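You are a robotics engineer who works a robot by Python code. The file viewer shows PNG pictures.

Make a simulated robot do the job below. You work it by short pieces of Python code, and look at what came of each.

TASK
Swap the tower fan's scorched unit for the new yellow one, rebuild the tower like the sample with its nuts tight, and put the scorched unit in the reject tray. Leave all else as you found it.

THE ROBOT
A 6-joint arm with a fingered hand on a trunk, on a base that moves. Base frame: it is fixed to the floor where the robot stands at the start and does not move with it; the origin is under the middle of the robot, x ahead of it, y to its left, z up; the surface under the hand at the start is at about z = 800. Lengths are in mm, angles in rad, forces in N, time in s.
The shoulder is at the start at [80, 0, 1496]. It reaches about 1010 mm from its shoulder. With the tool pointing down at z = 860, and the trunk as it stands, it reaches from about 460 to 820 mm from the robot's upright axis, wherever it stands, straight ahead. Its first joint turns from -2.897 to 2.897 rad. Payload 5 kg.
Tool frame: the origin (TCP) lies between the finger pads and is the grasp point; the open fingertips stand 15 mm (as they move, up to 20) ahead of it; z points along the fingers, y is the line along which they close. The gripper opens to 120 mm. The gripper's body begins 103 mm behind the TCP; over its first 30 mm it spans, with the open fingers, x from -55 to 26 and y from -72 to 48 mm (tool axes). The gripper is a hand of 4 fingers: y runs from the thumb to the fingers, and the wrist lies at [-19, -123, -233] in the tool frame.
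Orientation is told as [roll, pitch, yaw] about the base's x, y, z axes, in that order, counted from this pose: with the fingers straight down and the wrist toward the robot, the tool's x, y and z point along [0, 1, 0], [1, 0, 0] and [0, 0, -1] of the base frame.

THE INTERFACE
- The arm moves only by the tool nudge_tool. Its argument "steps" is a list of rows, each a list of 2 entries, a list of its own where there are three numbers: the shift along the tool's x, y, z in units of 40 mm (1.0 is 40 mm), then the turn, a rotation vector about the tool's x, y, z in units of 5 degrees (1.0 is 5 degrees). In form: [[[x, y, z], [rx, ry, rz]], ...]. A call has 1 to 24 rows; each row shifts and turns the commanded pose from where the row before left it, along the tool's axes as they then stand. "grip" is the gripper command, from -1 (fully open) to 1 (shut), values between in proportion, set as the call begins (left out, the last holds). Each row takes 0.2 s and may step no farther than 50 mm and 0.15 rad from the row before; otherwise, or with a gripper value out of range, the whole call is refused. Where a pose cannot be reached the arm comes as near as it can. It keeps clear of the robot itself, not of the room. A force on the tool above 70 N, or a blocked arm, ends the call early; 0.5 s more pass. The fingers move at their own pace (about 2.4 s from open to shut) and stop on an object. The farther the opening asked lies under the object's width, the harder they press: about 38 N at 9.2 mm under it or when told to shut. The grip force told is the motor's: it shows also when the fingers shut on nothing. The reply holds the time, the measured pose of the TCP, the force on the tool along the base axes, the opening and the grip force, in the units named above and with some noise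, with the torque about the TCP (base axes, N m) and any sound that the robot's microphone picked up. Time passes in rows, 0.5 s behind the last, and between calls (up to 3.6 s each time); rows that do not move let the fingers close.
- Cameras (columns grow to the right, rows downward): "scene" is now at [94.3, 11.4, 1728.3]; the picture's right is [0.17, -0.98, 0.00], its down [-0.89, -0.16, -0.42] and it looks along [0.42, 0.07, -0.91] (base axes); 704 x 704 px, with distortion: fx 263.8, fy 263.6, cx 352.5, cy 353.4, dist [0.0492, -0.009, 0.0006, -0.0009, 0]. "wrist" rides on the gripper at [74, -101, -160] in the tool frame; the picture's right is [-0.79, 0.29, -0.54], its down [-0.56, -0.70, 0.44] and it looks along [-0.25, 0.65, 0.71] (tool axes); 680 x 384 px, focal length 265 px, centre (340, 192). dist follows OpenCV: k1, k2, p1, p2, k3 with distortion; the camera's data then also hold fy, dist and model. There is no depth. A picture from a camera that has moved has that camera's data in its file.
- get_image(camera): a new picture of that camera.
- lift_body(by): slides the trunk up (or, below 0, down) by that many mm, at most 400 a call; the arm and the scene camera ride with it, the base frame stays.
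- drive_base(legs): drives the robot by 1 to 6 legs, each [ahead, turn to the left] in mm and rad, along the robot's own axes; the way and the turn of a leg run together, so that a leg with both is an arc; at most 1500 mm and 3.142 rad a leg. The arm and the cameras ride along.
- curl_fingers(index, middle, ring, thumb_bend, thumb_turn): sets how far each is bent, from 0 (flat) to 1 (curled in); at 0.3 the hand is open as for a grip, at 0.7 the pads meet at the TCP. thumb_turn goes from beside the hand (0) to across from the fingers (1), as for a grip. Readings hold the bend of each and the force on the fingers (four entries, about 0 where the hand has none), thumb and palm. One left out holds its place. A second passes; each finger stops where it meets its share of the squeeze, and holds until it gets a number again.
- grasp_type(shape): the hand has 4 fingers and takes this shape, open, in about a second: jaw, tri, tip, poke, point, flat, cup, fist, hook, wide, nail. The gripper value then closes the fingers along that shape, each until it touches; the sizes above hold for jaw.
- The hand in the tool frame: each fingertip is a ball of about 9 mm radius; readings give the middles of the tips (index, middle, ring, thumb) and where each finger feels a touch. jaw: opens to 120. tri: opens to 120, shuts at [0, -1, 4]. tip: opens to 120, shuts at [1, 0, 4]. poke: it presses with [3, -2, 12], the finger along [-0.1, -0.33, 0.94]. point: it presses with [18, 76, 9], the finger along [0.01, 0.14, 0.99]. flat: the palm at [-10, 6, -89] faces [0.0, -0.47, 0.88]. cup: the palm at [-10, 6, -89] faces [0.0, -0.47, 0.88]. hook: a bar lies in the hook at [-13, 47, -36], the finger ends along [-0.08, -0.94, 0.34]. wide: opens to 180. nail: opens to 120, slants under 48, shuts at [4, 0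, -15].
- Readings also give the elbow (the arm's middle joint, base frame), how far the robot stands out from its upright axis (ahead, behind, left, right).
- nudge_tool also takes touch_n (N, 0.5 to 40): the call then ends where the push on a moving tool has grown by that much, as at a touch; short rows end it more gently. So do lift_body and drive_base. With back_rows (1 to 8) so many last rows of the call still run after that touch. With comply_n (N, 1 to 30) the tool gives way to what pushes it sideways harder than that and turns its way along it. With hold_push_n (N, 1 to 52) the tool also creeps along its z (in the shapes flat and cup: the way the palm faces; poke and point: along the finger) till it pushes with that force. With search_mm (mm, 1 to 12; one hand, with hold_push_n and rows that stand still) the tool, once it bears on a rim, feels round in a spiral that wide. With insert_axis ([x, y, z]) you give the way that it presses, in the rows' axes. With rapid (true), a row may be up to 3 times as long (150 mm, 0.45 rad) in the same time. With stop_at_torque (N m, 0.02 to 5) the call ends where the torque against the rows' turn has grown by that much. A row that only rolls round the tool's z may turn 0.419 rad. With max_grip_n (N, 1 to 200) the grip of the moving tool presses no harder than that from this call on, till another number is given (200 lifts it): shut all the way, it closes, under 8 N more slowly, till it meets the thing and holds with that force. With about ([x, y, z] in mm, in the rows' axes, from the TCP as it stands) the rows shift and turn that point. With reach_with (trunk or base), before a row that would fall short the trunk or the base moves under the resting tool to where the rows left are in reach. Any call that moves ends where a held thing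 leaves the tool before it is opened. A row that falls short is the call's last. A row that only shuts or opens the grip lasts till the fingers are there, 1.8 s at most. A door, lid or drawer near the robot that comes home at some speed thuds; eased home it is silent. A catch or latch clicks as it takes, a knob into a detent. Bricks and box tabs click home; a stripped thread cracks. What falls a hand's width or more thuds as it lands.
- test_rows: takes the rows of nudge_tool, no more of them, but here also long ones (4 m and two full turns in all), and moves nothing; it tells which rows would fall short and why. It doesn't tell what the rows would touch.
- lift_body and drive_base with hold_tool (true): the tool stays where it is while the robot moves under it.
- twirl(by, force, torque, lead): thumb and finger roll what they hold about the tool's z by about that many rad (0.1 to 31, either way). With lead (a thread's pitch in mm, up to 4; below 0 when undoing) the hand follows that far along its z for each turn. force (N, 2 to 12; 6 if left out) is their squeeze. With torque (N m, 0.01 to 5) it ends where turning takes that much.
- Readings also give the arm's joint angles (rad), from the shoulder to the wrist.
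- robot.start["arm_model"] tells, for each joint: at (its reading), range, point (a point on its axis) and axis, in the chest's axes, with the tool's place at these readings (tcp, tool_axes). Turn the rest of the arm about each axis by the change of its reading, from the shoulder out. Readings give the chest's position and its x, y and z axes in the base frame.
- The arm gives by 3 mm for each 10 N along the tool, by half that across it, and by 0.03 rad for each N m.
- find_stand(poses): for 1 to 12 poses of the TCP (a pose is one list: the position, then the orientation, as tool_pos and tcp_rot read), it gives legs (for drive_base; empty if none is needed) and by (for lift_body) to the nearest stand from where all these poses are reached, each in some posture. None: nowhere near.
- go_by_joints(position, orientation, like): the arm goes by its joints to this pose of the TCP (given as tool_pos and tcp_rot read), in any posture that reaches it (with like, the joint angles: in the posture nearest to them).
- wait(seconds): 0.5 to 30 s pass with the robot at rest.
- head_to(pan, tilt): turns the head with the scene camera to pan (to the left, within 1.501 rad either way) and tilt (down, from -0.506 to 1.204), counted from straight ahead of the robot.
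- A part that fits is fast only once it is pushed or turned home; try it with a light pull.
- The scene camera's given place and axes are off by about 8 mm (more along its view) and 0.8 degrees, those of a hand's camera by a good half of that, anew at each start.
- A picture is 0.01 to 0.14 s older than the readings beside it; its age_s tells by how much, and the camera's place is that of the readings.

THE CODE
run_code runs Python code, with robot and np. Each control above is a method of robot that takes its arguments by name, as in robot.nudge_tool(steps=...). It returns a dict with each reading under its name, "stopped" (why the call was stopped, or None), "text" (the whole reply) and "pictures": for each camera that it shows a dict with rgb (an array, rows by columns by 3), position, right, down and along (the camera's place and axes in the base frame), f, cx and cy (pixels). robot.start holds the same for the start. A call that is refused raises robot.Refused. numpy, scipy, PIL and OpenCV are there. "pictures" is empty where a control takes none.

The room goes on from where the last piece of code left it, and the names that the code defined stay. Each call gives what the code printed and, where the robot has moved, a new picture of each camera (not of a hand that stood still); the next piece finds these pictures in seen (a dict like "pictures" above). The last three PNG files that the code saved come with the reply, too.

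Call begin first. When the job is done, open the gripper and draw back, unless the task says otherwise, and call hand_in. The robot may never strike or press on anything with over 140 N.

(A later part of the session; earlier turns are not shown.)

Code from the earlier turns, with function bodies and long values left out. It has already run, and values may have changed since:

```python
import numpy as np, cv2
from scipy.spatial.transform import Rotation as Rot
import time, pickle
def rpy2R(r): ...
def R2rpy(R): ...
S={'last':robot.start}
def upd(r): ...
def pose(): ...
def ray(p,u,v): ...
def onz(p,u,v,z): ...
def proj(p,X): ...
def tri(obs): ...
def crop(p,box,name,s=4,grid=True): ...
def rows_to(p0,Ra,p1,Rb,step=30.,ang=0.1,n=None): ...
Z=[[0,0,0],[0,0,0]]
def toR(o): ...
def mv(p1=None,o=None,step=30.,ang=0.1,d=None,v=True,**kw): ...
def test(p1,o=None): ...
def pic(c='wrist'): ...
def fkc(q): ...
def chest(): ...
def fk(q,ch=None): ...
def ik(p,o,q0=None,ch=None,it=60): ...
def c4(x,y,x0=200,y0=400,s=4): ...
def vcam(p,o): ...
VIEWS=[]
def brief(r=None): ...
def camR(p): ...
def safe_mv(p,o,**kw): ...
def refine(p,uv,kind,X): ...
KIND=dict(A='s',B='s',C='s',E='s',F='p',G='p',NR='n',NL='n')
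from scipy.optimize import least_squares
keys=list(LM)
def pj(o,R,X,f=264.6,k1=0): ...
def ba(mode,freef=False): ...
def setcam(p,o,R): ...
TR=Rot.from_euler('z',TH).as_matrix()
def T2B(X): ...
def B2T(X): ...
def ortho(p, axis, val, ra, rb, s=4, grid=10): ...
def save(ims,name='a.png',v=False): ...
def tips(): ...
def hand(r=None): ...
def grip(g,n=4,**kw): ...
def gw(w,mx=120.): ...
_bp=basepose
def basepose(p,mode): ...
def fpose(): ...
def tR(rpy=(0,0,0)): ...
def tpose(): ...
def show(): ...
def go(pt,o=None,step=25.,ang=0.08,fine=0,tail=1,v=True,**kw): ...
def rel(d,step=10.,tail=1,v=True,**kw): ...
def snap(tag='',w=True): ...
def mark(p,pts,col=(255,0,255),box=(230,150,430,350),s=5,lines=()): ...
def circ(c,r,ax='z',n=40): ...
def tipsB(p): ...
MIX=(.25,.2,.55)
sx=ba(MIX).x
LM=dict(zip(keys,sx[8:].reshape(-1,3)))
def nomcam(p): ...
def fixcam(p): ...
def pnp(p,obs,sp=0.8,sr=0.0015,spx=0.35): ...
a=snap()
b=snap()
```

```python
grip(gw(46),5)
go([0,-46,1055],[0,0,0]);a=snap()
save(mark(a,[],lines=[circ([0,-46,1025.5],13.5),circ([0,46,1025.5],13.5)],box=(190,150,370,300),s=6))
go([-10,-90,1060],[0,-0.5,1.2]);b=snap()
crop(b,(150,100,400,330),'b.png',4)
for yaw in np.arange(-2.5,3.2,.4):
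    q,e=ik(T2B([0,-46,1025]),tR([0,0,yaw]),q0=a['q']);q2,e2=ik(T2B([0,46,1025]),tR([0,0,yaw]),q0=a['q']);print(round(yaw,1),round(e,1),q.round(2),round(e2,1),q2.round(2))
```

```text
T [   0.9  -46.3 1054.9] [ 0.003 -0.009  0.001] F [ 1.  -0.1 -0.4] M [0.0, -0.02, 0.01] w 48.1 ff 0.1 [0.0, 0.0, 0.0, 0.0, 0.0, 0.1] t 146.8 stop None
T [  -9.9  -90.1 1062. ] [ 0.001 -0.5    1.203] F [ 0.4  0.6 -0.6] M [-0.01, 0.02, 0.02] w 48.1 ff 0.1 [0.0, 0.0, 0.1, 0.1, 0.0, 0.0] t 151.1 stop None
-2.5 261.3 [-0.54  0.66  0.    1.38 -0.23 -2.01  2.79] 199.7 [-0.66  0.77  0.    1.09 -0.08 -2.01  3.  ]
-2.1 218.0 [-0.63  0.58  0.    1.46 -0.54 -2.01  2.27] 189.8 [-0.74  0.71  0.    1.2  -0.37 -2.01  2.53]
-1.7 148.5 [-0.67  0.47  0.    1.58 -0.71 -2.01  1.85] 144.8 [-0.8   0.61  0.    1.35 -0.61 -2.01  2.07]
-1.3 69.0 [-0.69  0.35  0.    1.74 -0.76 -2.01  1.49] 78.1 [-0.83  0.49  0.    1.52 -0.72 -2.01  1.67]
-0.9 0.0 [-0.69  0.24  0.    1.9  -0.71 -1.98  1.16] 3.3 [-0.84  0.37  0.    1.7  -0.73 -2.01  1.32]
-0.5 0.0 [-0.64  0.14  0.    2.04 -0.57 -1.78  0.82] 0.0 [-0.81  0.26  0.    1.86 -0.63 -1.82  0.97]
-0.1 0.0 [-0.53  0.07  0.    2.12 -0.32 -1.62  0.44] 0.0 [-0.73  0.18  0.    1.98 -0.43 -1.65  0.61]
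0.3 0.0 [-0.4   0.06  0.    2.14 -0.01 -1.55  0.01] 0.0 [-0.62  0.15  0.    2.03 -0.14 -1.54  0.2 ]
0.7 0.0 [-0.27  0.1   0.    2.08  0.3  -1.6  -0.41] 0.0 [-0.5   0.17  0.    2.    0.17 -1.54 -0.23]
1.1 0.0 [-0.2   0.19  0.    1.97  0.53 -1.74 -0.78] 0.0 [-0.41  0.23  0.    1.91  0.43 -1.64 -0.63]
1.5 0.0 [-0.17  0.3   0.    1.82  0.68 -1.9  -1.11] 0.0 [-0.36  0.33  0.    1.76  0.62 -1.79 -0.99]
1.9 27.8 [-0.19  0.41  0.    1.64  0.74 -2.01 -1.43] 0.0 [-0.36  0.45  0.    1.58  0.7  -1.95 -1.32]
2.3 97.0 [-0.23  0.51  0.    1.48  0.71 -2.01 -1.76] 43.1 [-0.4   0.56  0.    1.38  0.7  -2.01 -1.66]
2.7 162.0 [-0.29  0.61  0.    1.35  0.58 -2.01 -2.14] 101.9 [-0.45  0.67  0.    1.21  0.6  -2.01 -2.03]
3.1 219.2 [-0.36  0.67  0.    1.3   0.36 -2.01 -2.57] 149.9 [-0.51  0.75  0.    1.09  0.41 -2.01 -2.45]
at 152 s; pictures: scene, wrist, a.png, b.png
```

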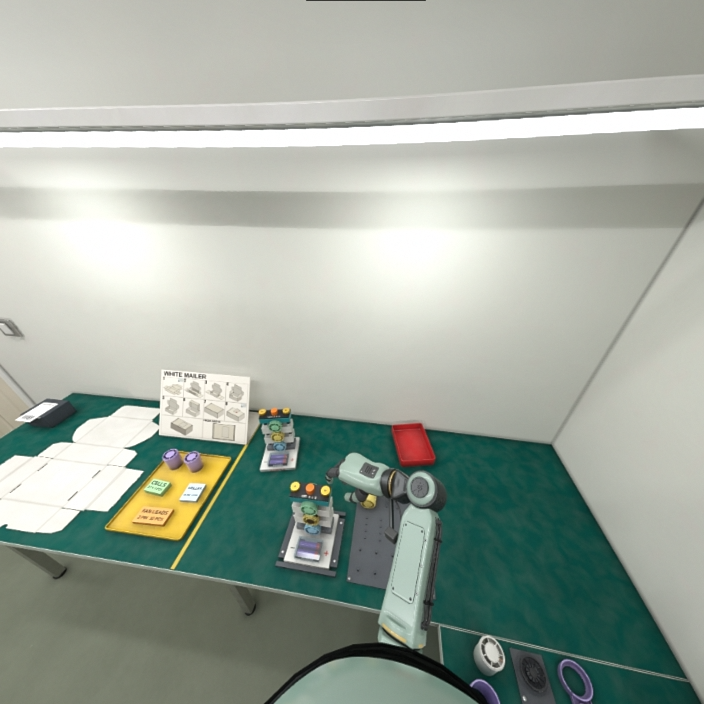

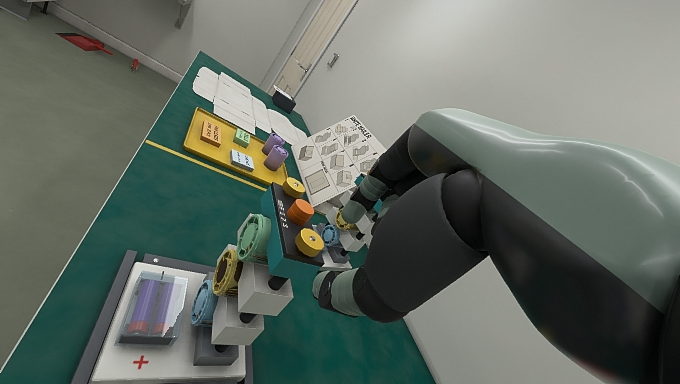

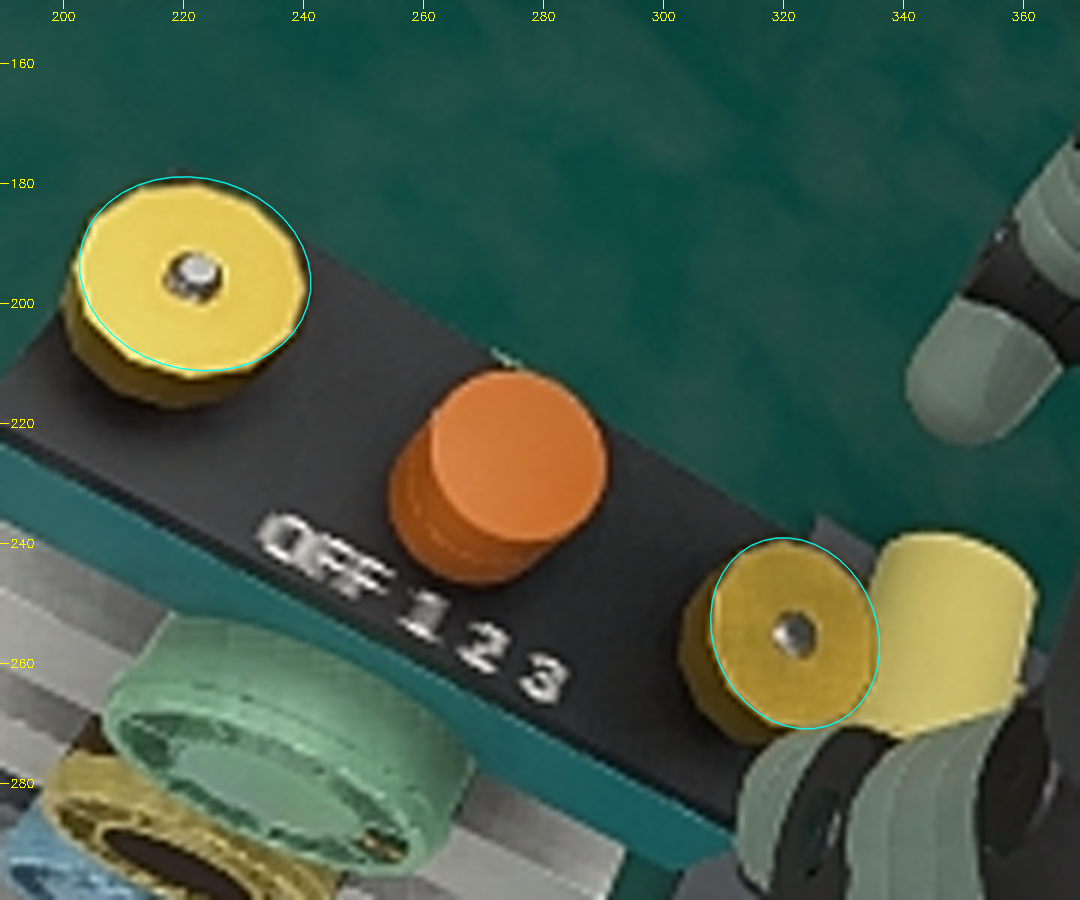

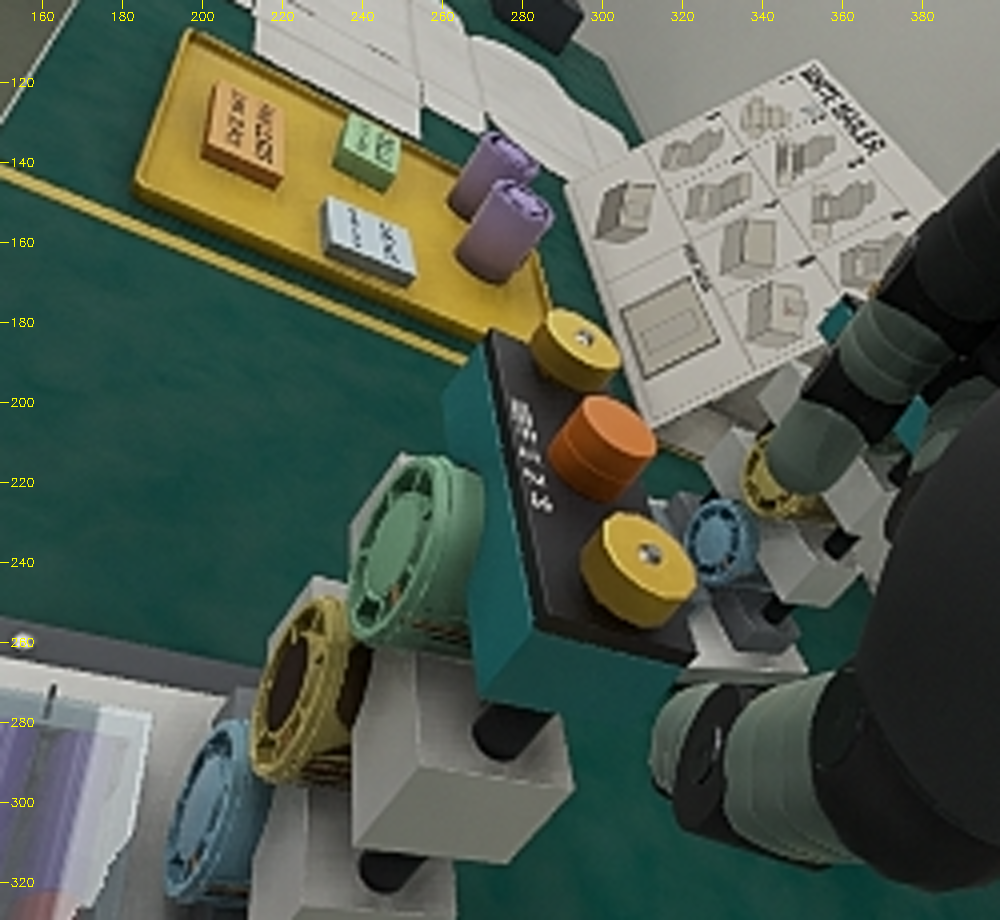

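```python
go([0,-46,1060],[0,0,0],v=False)
go([0,-46,1023.7],[0,0,0],step=8,touch_n=5,fine=1)
a=snap()
t0=time.time()
r=upd(robot.twirl(by=-12.5,force=6));show();hand();print(time.time()-t0)
grip(gw(46),4);b=snap()
save([mark(x,[],lines=[circ([0,-46,1024.5],13.2)],box=(280,190,400,300),s=5) for x in (a,b)])
```

```text
T [   0.3  -47.2 1024.8] [ 0.001  0.003 -0.001] F [-0.3  0.3  0.2] M [0.02, -0.01, 0.02] w 48.1 ff 0.1 [0.1, 0.0, 0.1, 0.0, 0.0, 0.0] t 158.2 stop None
T [  -0.2  -47.  1024.3] [-0.001  0.001  0.   ] F [ 0.3 -0.4  1.7] M [0.04, -0.01, 0.0] w 22.8 ff 0.1 [0.0, 0.0, 0.1, 0.0, 0.0, 0.0] t 186.4 stop None
   >> mean force: [0.4, -0.03, 0.2]
   >> fingers rolled: -9.704
   >> strokes: 12
tip w 22.8 ff 0.1 bend [0.63, 0.95, 0.97, 0.65, 1.0] tips [[9.4, 20.5, 4.1], [-10.9, -3.7, -60.4], [-33.6, -6.1, -69.7], [-9.4, -19.8, 2.9]] forces [0.0, 0.0, 0.1, 0.0, 0.0, 0.0]
112.87600135803223
at 193 s; pictures: scene, wrist, a.png
```

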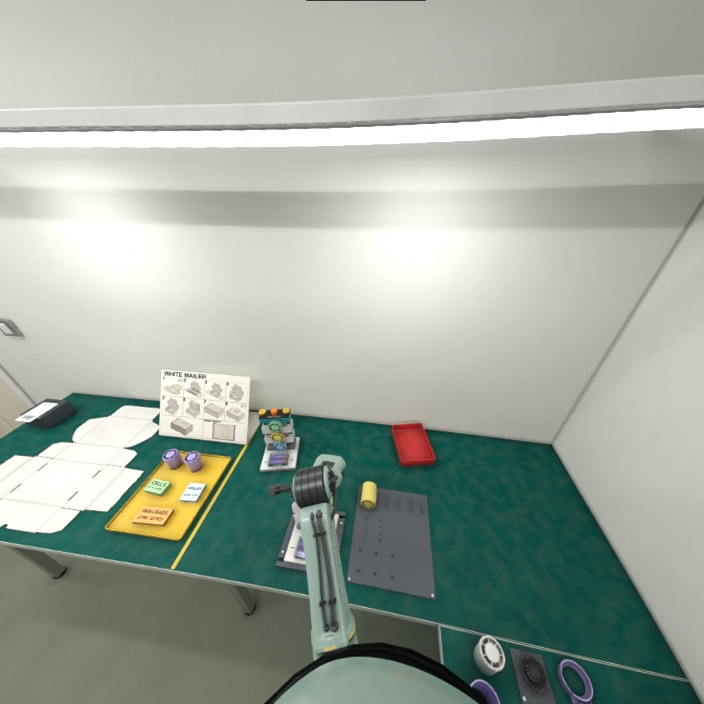

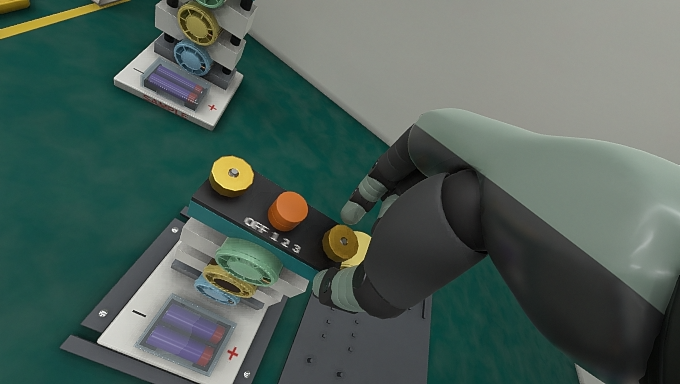

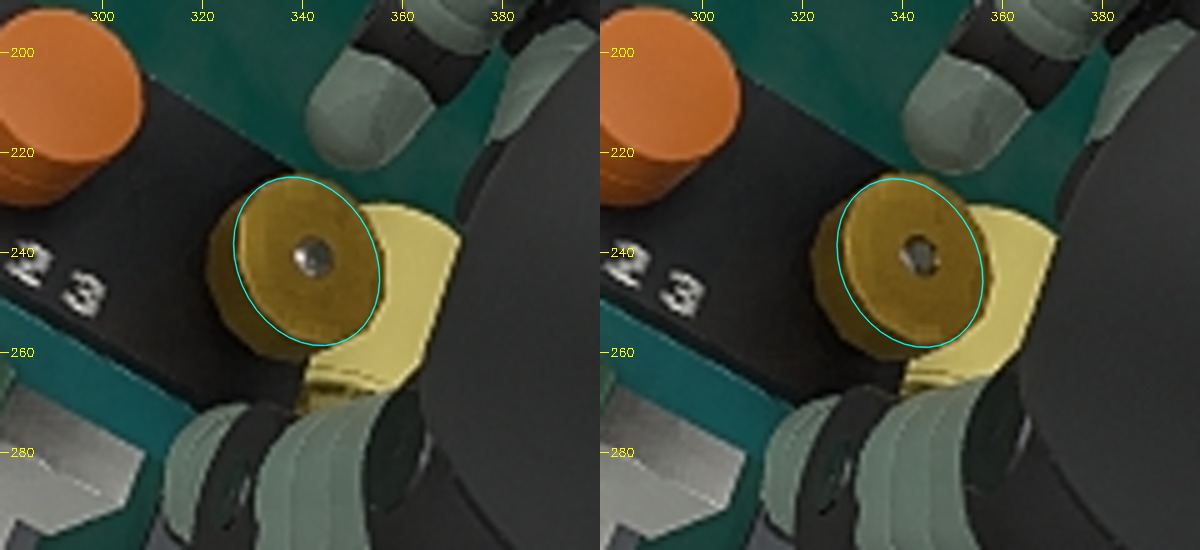

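```python
LM['D']=LM['C']+LM['B']-LM['A'];KIND['D']='s'
ROD={'R':B2T(LM['NR'])[:2],'L':B2T(LM['NL'])[:2]};print(ROD)
def locate(p,names=('A','B','C','D','F','G','E'),v=False,tol=2.2):
    fixcam(p);ob=[];used=[]
    for k in names:
        X=LM[k];uv=pj(p['position'],camR(p),X)[0]
        if np.dot(X-p['position'],p['along'])>0 and 6<uv[0]<335 and 6<uv[1]<378:
            r=refine(p,uv,KIND[k],X)
            if r is not None and np.linalg.norm(r-uv)<tol: ob.append((X,r));used.append(k)
    x=pnp(p,ob) if len(ob)>=2 else np.zeros(6)
    if v: print('locate',used,x[:3].round(2),(x[3:]*1e3).round(1),[(pj(p['position'],camR(p),X)[0]-r).round(1).tolist() for X,r in ob])
    return p
def nut_z(p,side,z0):
    X=T2B([*ROD[side],z0]);uv=pj(p['position'],camR(p),X)[0]
    im=p['rgb'].astype(float)
    for it in range(4):
        x0,y0=int(uv[0])-8,int(uv[1])-8;w=im[y0:y0+17,x0:x0+17];yy,xx=np.mgrid[y0:y0+17,x0:x0+17]
        rr=np.hypot(xx-uv[0],yy-uv[1]);ring=(rr>6)&(rr<8);ref=np.median(w[ring],0)
        d=np.linalg.norm(w-ref,axis=2);wt=np.clip(d-12,0,15)*(rr<6)
        uv=np.array([(wt*xx).sum(),(wt*yy).sum()])/wt.sum()
    zs=np.arange(1015,1050,.1);U=pj(p['position'],camR(p),T2B(np.c_[np.tile(ROD[side],(len(zs),1)),zs]))
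    k=np.argmin(np.linalg.norm(U-uv,axis=1));return round(zs[k],1),(uv-U[k]).round(1)
for x in VIEWS[-6:]:
    locate(x,v=True)
    try: print(nut_z(x,'R',1026),nut_z(x,'L',1025))
    except Exception as e: print(e)
def pulltest(dz=2.5,f=12):
    grip(1,6,max_grip_n=f);f0=S['last']['ft_force'][2];w=S['last']['width']
    r=rel([0,0,dz],step=1.25,tail=3,v=False);l=[l for l in r['text'].split('\n') if l.startswith('mean force')]
    print('pull w',w,r['width'],f0,r['ft_force'],l,'z',tpose()[0].round(1));return r
pulltest();rel([0,0,-2.5],v=False);
```

```text
{'R': array([ -0.62407172, -46.05939061]), 'L': array([-0.55412401, 45.81023984])}
locate ['C', 'D', 'F', 'G'] [-0.03 -0.   -0.23] [-0.1  0.2 -0.4] [[0.0, 0.1], [0.5, -0.2], [-0.3, -0.0], [-0.1, 0.1]]
(np.float64(1026.7), array([0.2, 0.2])) (np.float64(1026.4), array([-0.1, -0. ]))
locate ['B', 'C', 'D', 'F', 'G'] [0.19 0.09 0.5 ] [ 0.  -0.7  0.1] [[0.4, -0.9], [-0.3, 0.1], [1.1, 0.3], [-0.4, 0.0], [0.0, -0.1]]
(np.float64(1026.0), array([-0., -0.])) (np.float64(1025.6), array([-0.5, -0.3]))
locate ['C', 'D', 'F', 'G'] [0.13 0.04 0.25] [ 0.3 -0.7 -0.6] [[0.1, 0.1], [0.2, -0.3], [-0.3, 0.1], [0.0, -0.1]]
(np.float64(1026.1), array([-0. , -0.1])) (np.float64(1025.2), array([-0.4, -0.2]))
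locate ['C', 'F'] [0.3  0.94 0.01] [ 0.4 -0.4 -0.1] [[-0.0, 0.5], [0.0, -0.4]]
(np.float64(1027.6), array([0.3, 0.3])) (np.float64(1024.9), array([-0., -0.]))
locate ['C', 'D', 'F', 'G'] [-0.15  0.18  0.13] [ 0.4 -0.1 -0. ] [[0.1, 0.1], [0.1, -0.1], [-0.2, 0.1], [-0.1, -0.1]]
(np.float64(1026.4), array([-0.3, -0.5])) (np.float64(1025.9), array([-0.4, -0.2]))
locate ['C', 'D', 'F', 'G'] [ 0.2   0.03 -0.11] [ 0.2 -0.6 -0.6] [[0.3, -0.2], [-0.0, 0.0], [-0.3, 0.3], [-0.1, -0.2]]
(np.float64(1027.5), array([-0.4, -0.7])) (np.float64(1025.6), array([-0.3, -0.1]))
pull w 15.4 12.6 2.2 [-0.5, 0.5, -1.7] ['mean force: [0.16, 0.05, -0.98]'] z [  -0.2  -46.4 1025.8]
at 197 s; pictures: scene, wrist
```

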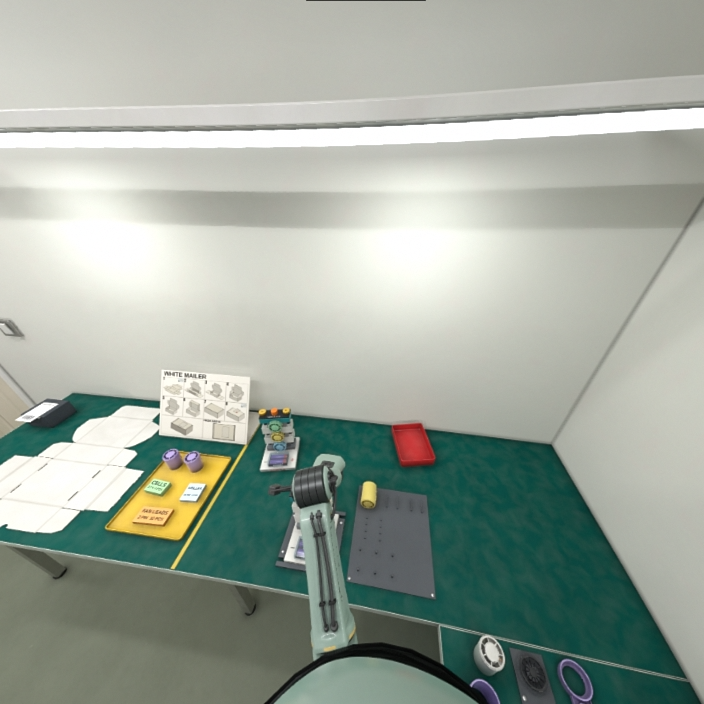

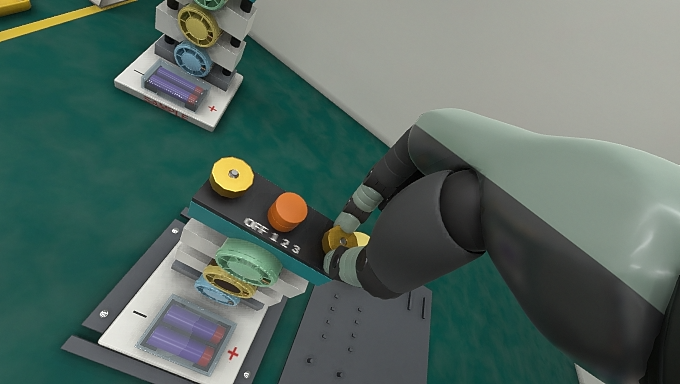

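```python
c=snap();show();hand()
save([mark(x,tipsB(x),lines=[circ([0,-46,1026.5],13.2)],box=(280,190,400,300),s=5) for x in (b,c)])
```

```text
T [  -0.4  -46.5 1025.7] [ 0.003 -0.001 -0.   ] F [ 0.8 -0.3  2.7] M [-0.03, 0.1, 0.06] w 12.9 ff 12.0 [10.9, 0.0, 0.1, 0.0, 11.5, 0.0] t 200.6 stop None
   >> mean force: [0.37, -0.91, 5.87]
   >> touch: [[1.8, 13.1, 5.2], -, -, [-0.7, -10.8, 3.2]]
tip w 12.9 ff 12.0 bend [0.64, 1.0, 1.0, 0.68, 1.0] tips [[2.1, 17.3, 5.3], [-11.5, -3.0, -69.2], [-33.0, -4.4, -78.1], [-1.3, -15.9, 3.6]] forces [10.9, 0.0, 0.1, 0.0, 11.5, 0.0]
at 201 s; pictures: scene, wrist, a.png
```

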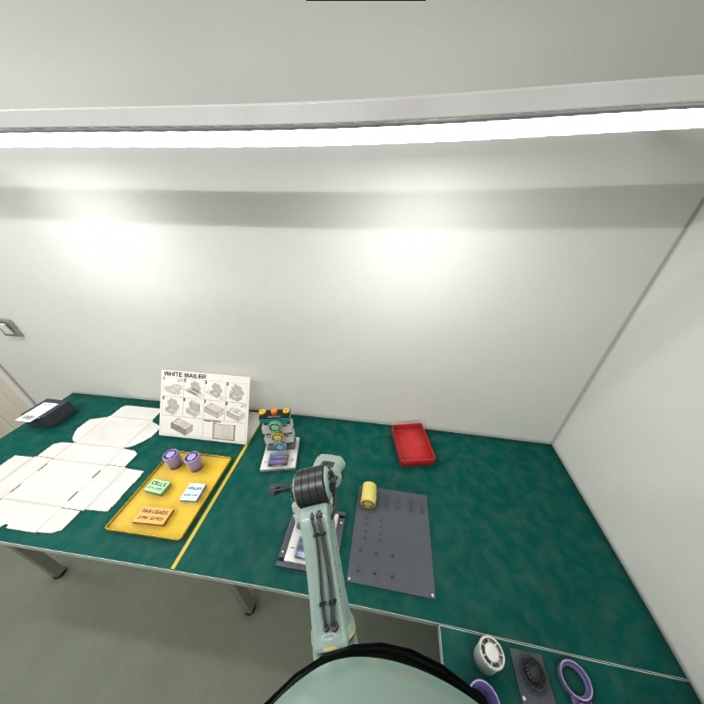

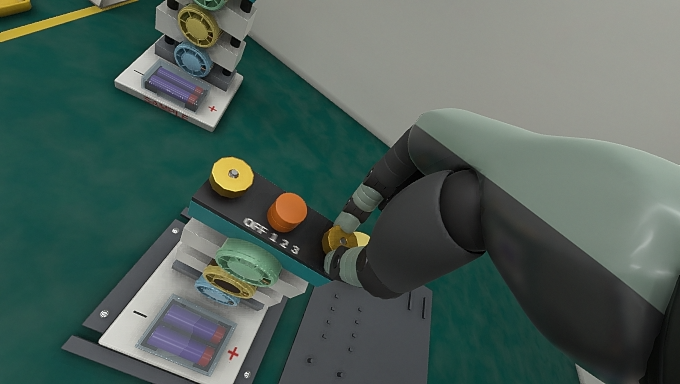

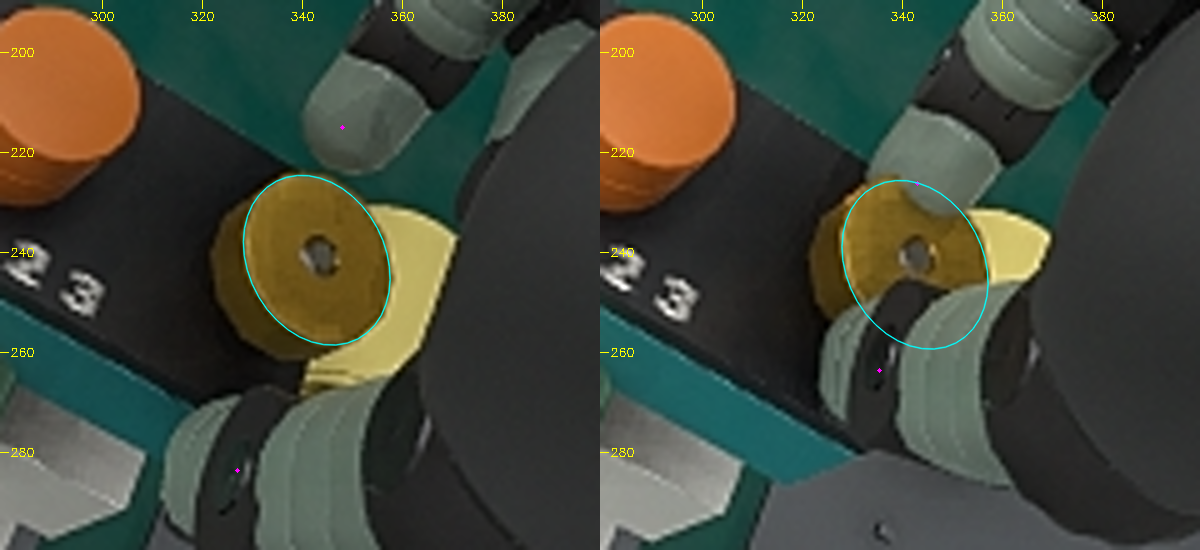

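```python
grip(gw(40),4,max_grip_n=200)
go([-0.4,-46,1024.5],[0,0,0],fine=1)
c=locate(snap());z=nut_z(c,'R',1028);print(z);tl=[c]
def unscrew(side,z,n,force=5):
    out=[]
    for k in range(n):
        r=upd(robot.twirl(by=-12.5,force=force));print([l for l in r['text'].split('\n') if l.startswith(('fingers rolled','strokes','stopped'))],r['width'])
        grip(gw(38),2);c=locate(snap(w=False));z,e=nut_z(c,side,z+1);print('nut z',z,e,tpose()[0].round(1));out.append(c)
        rel([0,0,z-2.5-tpose()[0][2]],v=False)
    return z,out
z,o=unscrew('R',z[0],2)
save([mark(x,[],lines=[circ([0,-46,1026.5],13.2)],box=(290,200,390,290),s=4) for x in tl+o])
```

```text
T [  -0.2  -46.5 1024.3] [-0.001  0.    -0.001] F [ 0.6 -0.   0. ] M [0.02, -0.02, 0.0] w 39.2 ff 0.1 [0.0, 0.0, 0.1, 0.0, 0.0, 0.0] t 204.2 stop None
(np.float64(1027.7), array([-0.4, -0.7]))
['fingers rolled: -9.146', 'strokes: 12'] 19.1
nut z 1029.7 [0.  0.1] [   0.1  -46.8 1024.1]
['fingers rolled: -8.762', 'strokes: 12'] 24.7
nut z 1030.1 [-0.3 -0.6] [  -0.6  -46.  1027.3]
at 262 s; pictures: scene, wrist, a.png
```

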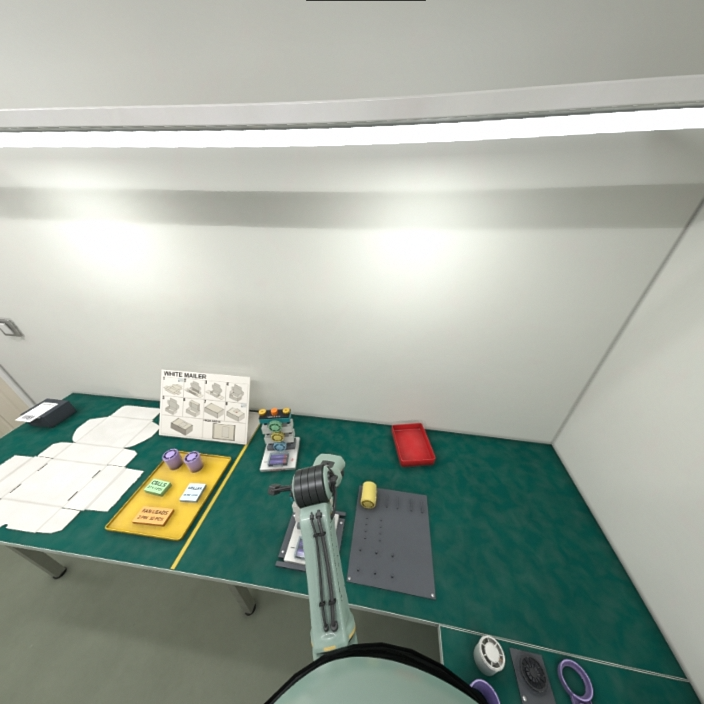

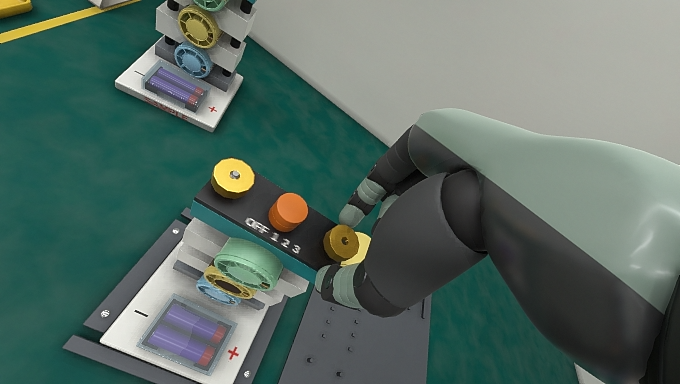

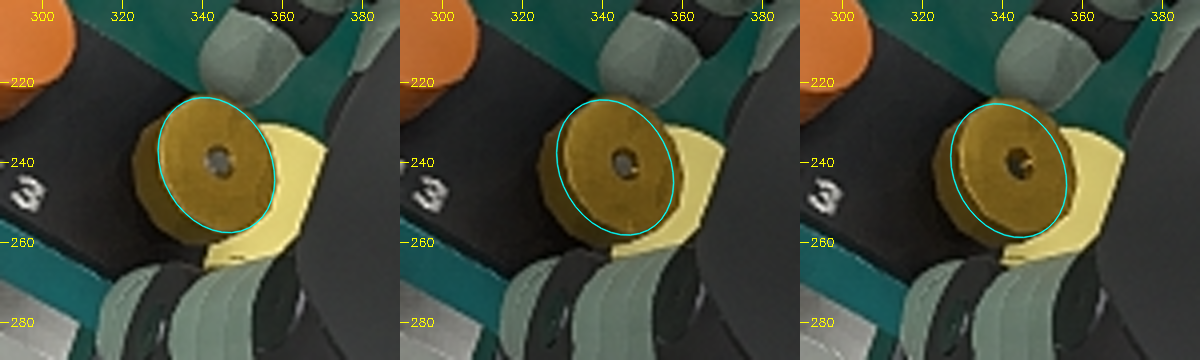

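```python
z,o=unscrew('R',z,3)
save([mark(x,[],lines=[circ([-.6,-46,1030],13.2)],box=(290,200,390,290),s=4) for x in o])
```

```text
['fingers rolled: -8.709', 'strokes: 12'] 17.7
nut z 1030.3 [0.1 0.1] [  -0.6  -47.1 1027.9]
['fingers rolled: -8.727', 'strokes: 12'] 20.5
nut z 1030.4 [0.2 0.4] [  -0.5  -46.5 1027.2]
['fingers rolled: -4.136', 'strokes: 6', 'stopped: it turns too hard, or the strokes slip, at about 0.12 N m'] 18.9
nut z 1030.2 [0.2 0.3] [   0.   -46.3 1028.8]
at 335 s; pictures: scene, wrist, a.png
```

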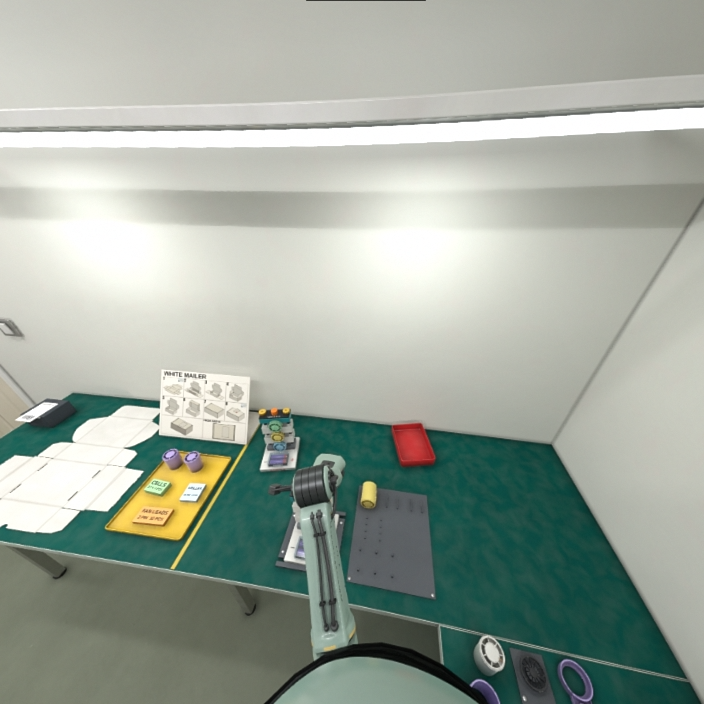

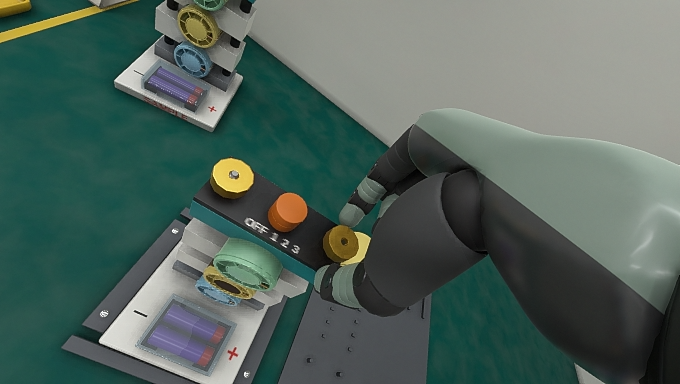

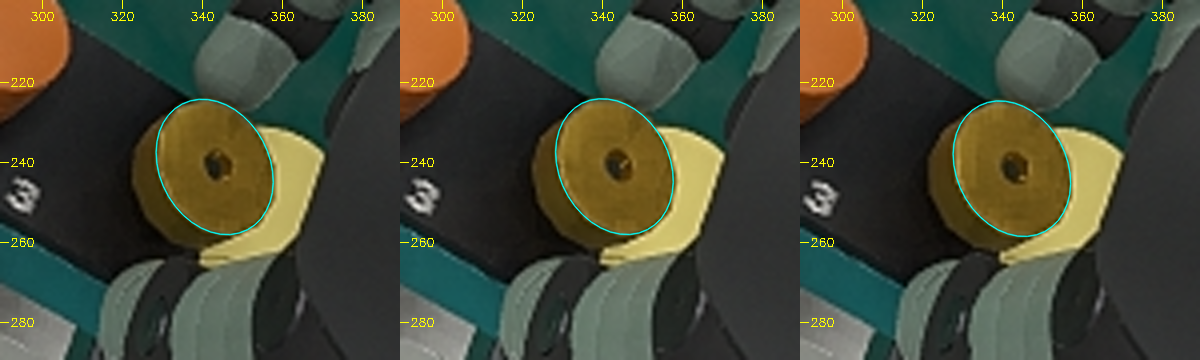

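```python
go([-0.6,-46.3,1029],[0,0,0],fine=1)
grip(1,8,max_grip_n=4);show();hand()
a=locate(snap(w=False))
for k in range(3): rel([0,0,3],step=1.5,tail=2)
b=locate(snap(w=False))
save([mark(x,[],lines=[circ([-.6,-46,1030],13.2)],box=(290,200,390,290),s=5) for x in (a,b)])
```

```text
T [  -1.5  -47.5 1027.3] [ 0.001  0.    -0.002] F [-0.4 -0.3 -0.3] M [-0.02, 0.03, -0.01] w 36.4 ff 0.1 [0.0, 0.0, 0.1, 0.0, 0.1, 0.0] t 336.2 stop None
T [  -1.4  -47.4 1027.3] [ 0.001  0.    -0.002] F [1.1 0.9 0.7] M [0.01, 0.0, 0.0] w 22.3 ff 2.8 [3.2, 0.0, 0.0, 0.0, 2.4, 0.0] t 338.5 stop None
   >> mean force: [0.36, 0.5, 0.05]
   >> touch: [[-1.2, 16.4, 4.9], -, -, [2.0, -11.2, 3.8]]
tip w 22.3 ff 2.8 bend [0.6, 0.96, 0.98, 0.64, 1.0] tips [[0.8, 23.1, 5.0], [-12.5, -3.8, -62.1], [-32.9, -7.5, -70.6], [-0.4, -19.2, 4.0]] forces [3.2, 0.0, 0.0, 0.0, 2.4, 0.0]
T [  -0.8  -47.1 1032. ] [ 0.002 -0.002 -0.002] F [-0.1 -0.8 -0.3] M [0.01, -0.02, -0.02] w 21.4 ff 3.2 [3.3, 0.1, 0.0, 0.1, 3.4, 0.1] t 339.5 stop None
   >> mean force: [0.06, 0.17, -1.93]
   >> touch: [[-0.2, 14.9, 5.1], -, -, [3.2, -11.3, 4.5]]
T [  -0.8  -45.7 1034.8] [ 0.001 -0.002  0.   ] F [-0.  -0.1 -0.1] M [0.0, 0.01, 0.02] w 21.4 ff 3.1 [2.7, 0.0, 0.0, 0.0, 2.8, 0.1] t 340.4 stop None
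   >> mean force: [-0.46, -0.3, -0.65]
   >> touch: [[-1.5, 14.7, 5.4], -, -, [2.2, -10.1, 4.2]]
T [  -1.3  -45.7 1037. ] [ 0.001 -0.002  0.   ] F [ 0.7  0.  -0.1] M [0.03, 0.01, 0.0] w 22.0 ff 3.1 [2.7, 0.1, 0.0, 0.0, 2.7, 0.0] t 341.3 stop None
   >> mean force: [-0.03, -0.26, -0.68]
   >> touch: [[-1.4, 14.6, 5.9], -, -, [1.6, -11.1, 4.5]]
at 341 s; pictures: scene, wrist, a.png
```

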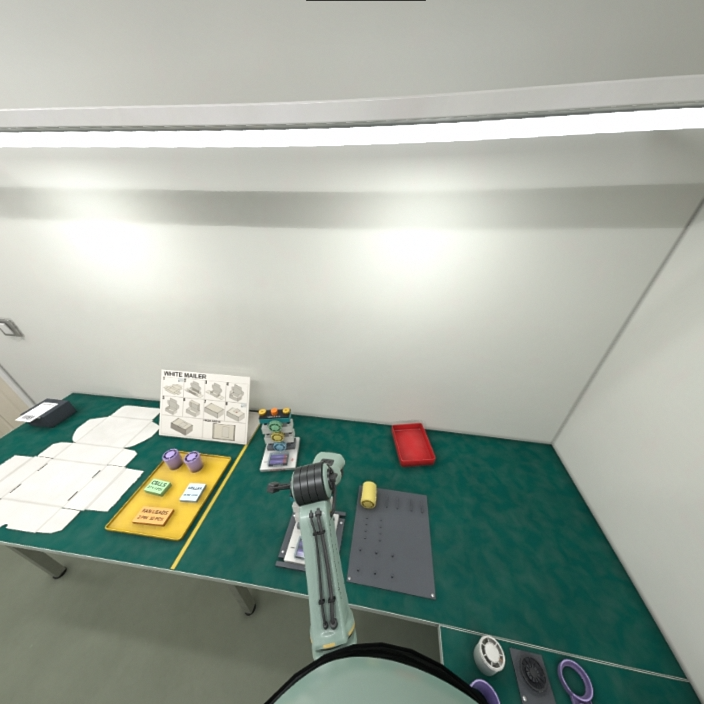

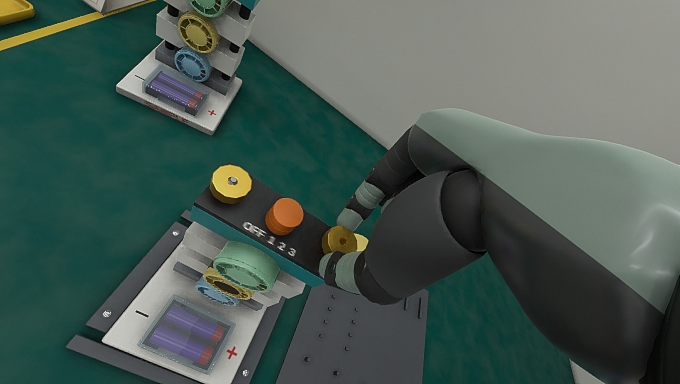

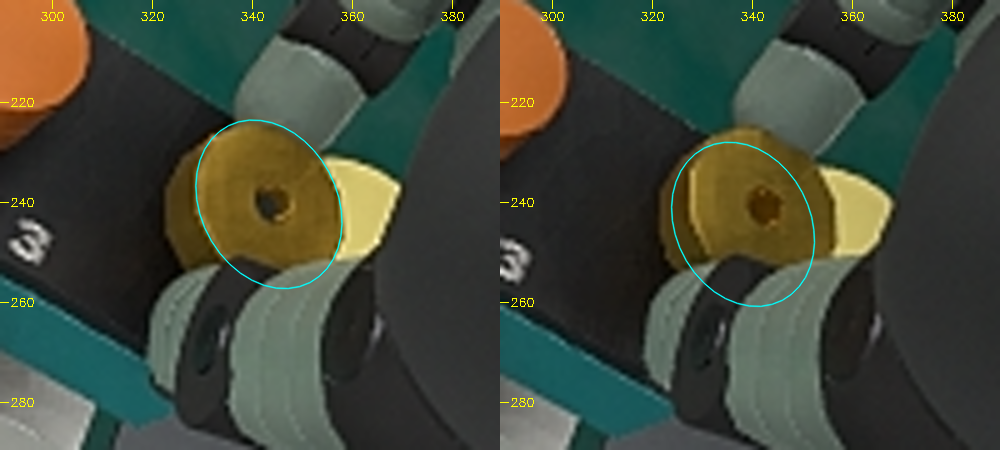

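```python
rel([0,0,12],step=3);rel([0,0,20],step=8)
a=locate(snap(w=False),v=True)
go([15,-260,1065],[0,0,0],step=25)
go([15,-260,845],[0,0,0],step=25,fine=1)
b=snap()
save([mark(a,[],lines=[circ([-.6,-46,1027],2.5)],box=(280,200,390,300),s=5),mark(b,[],box=(280,200,390,300),s=5)])
```

```text
T [  -1.5  -47.2 1049.9] [ 0.003 -0.001 -0.002] F [-0.4  0.5 -0.4] M [0.0, 0.02, -0.02] w 22.0 ff 3.8 [2.6, 0.1, 0.0, 0.0, 2.8, 0.1] t 342.4 stop None
   >> touch: [[-0.7, 15.3, 4.5], -, -, [1.4, -11.3, 3.4]]
T [  -1.5  -45.3 1070.2] [ 0.002 -0.001  0.002] F [-0.5 -0.2 -0.8] M [0.0, 0.03, 0.0] w 22.0 ff 2.5 [2.6, 0.1, 0.1, 0.0, 2.7, 0.0] t 343.4 stop None
   >> touch: [[-1.5, 15.3, 5.2], -, -, [1.3, -11.1, 4.4]]
locate ['A', 'C', 'D', 'F', 'G'] [-0.12 -0.19  0.11] [-0.2  0.1 -1.4] [[0.1, 0.3], [0.0, -0.0], [0.3, -0.2], [-0.4, -0.0], [0.0, 0.0]]
T [  14.4 -262.5 1066.5] [-0.005 -0.002 -0.003] F [ 0.3  0.4 -0.5] M [-0.03, 0.01, -0.05] w 20.3 ff 2.6 [3.0, 0.0, 0.1, 0.0, 2.9, 0.1] t 345.8 stop None
   >> touch: [[-1.6, 14.6, 4.9], -, -, [1.3, -11.2, 3.3]]
T [  15.7 -259.6  846.3] [0.004 0.004 0.005] F [-0.   0.9 -0.1] M [-0.04, -0.05, 0.0] w 20.0 ff 2.2 [2.8, 0.0, 0.1, 0.0, 2.7, 0.0] t 348.8 stop None
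   >> touch: [[0.5, 14.2, 5.1], -, -, [1.8, -10.7, 3.6]]
at 349 s; pictures: scene, wrist, a.png
```

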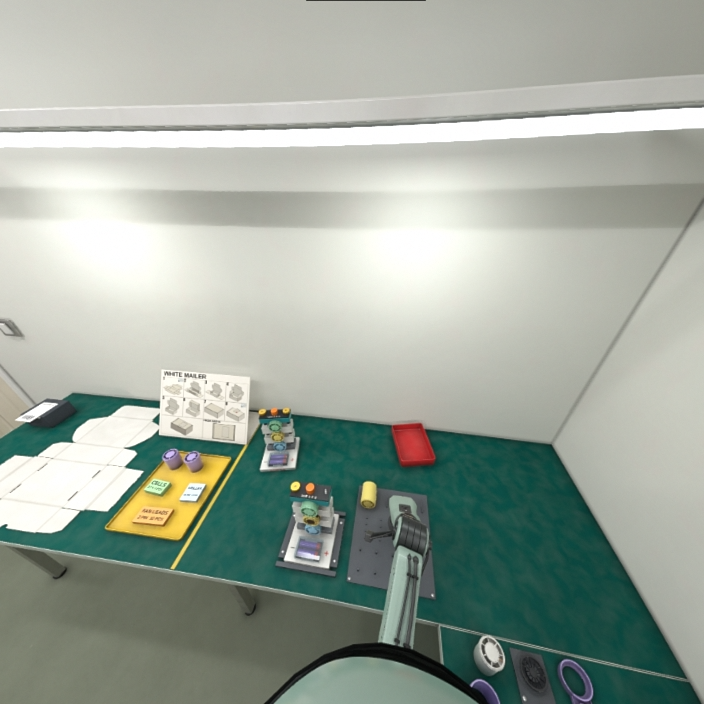

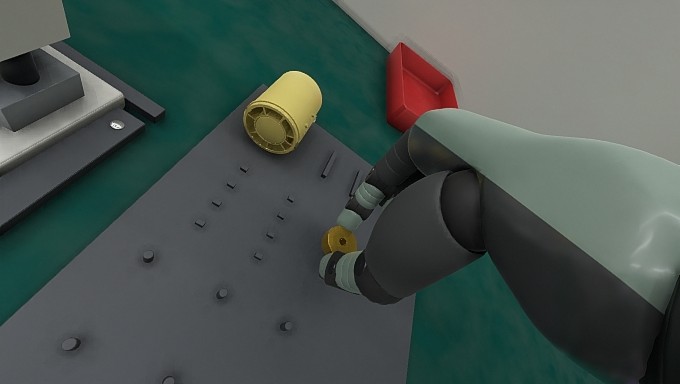

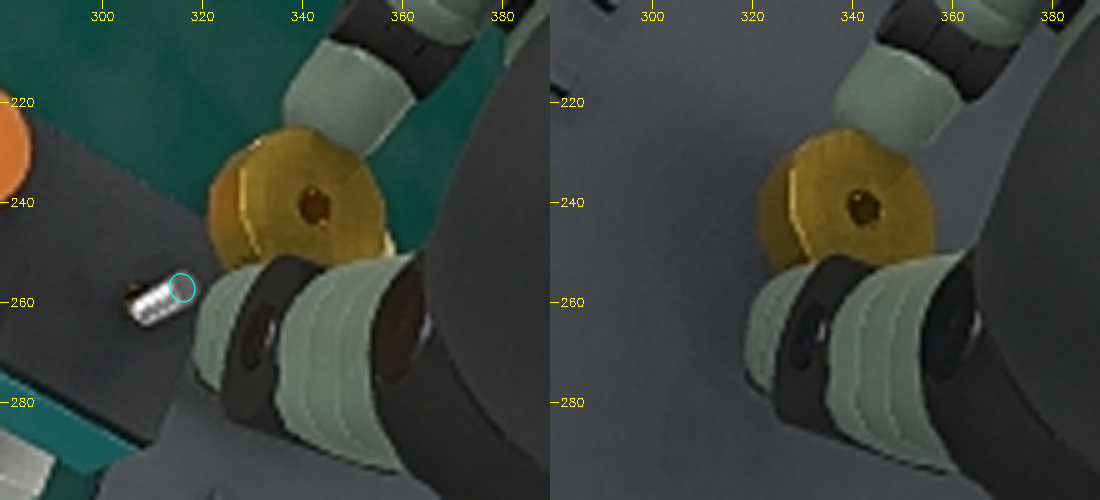

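```python
rel([0,0,-20],step=7)
r=rel([0,0,-14],step=1,touch_n=1.5,tail=0)
```

```text
T [  14.4 -259.2  826.3] [0.004 0.005 0.005] F [ 0.1 -0.5 -0.6] M [-0.01, 0.0, 0.0] w 20.0 ff 3.3 [2.8, 0.1, 0.0, 0.0, 2.8, 0.1] t 350.4 stop None
   >> touch: [[0.1, 14.7, 5.2], -, -, [1.4, -11.0, 3.6]]
T [  13.8 -258.6  819.2] [0.003 0.005 0.005] F [-0.1 -0.8  0.9] M [0.01, 0.0, -0.01] w 20.6 ff 3.0 [3.0, 0.0, 0.1, 0.0, 3.0, 0.0] t 352.6 stop stopped in row 9: the force on the tool changed by as much as was asked; the commanded pose now lies on the row's line, as far along as the tool got
   >> touch: [[-0.3, 14.8, 4.7], -, -, [2.0, -10.7, 3.3]]
   >> stopped in row 9: the force on the tool changed by as much as was asked; the commanded pose now lies on the row's line, as far along as the tool got
at 353 s; pictures: scene, wrist
```

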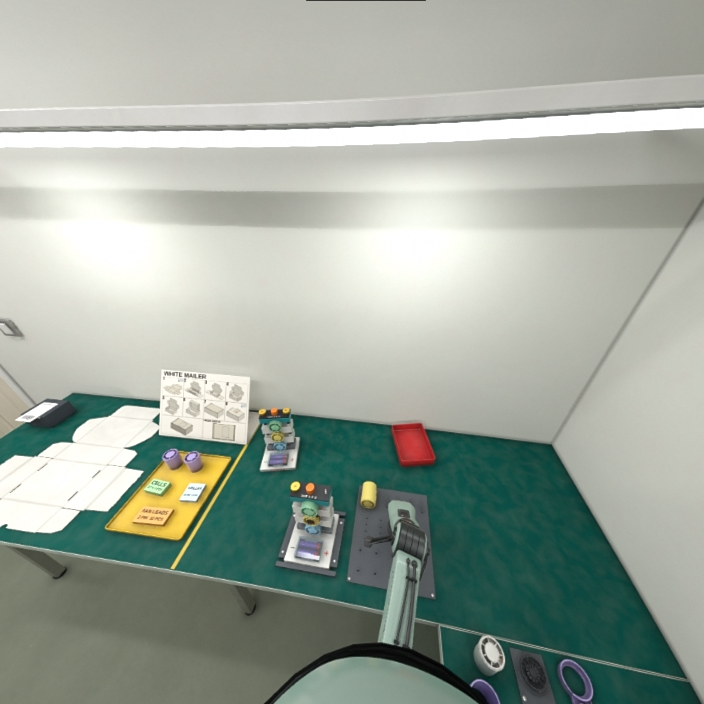

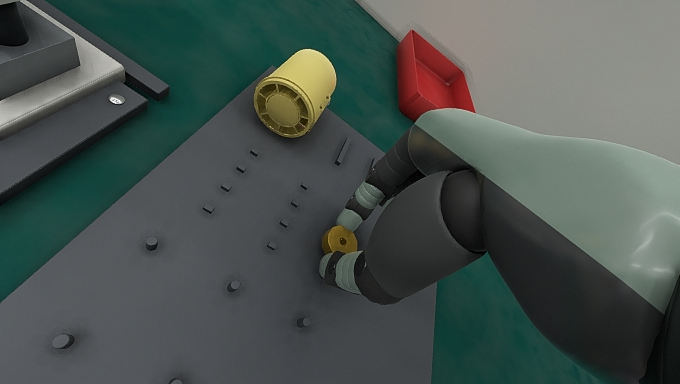

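```python
def meanF(t=0.6):
    r=upd(robot.wait(seconds=t));l=[l for l in r['text'].split('\n') if l.startswith('mean force')]
    return (np.array(eval(l[0].split(':')[1])) if l else np.array(r['ft_force']))@TR
f=meanF();print(f)
if f[2]<0.7: rel([0,0,-1],step=1,tail=2);print(meanF())
show();a=snap(w=False)
grip(gw(42),5);b=snap(w=False)
rel([0,0,40],step=10);c=snap(w=False)
NUTP={'R':(tpose()[0][:2],819)}
save([mark(x,[],box=(280,200,390,300),s=4) for x in (a,b,c)])
```

```text
[ 0.07326479 -0.08621062  0.86      ]
T [  13.7 -258.6  819.2] [0.003 0.005 0.005] F [ 0.5 -0.   0.7] M [0.0, -0.03, 0.03] w 20.6 ff 2.5 [2.9, 0.0, 0.0, 0.0, 3.1, 0.0] t 353.2 stop None
   >> mean force: [0.08, -0.08, 0.86]
   >> touch: [[-0.1, 15.0, 5.4], -, -, [2.4, -11.2, 4.2]]
T [  13.7 -258.3  859.2] [0.004 0.004 0.004] F [ 0.6 -0.5  1.2] M [-0.02, 0.0, 0.01] w 39.4 ff 0.1 [0.0, 0.0, 0.1, 0.0, 0.0, 0.0] t 357.0 stop None
at 357 s; pictures: scene, wrist, a.png
```

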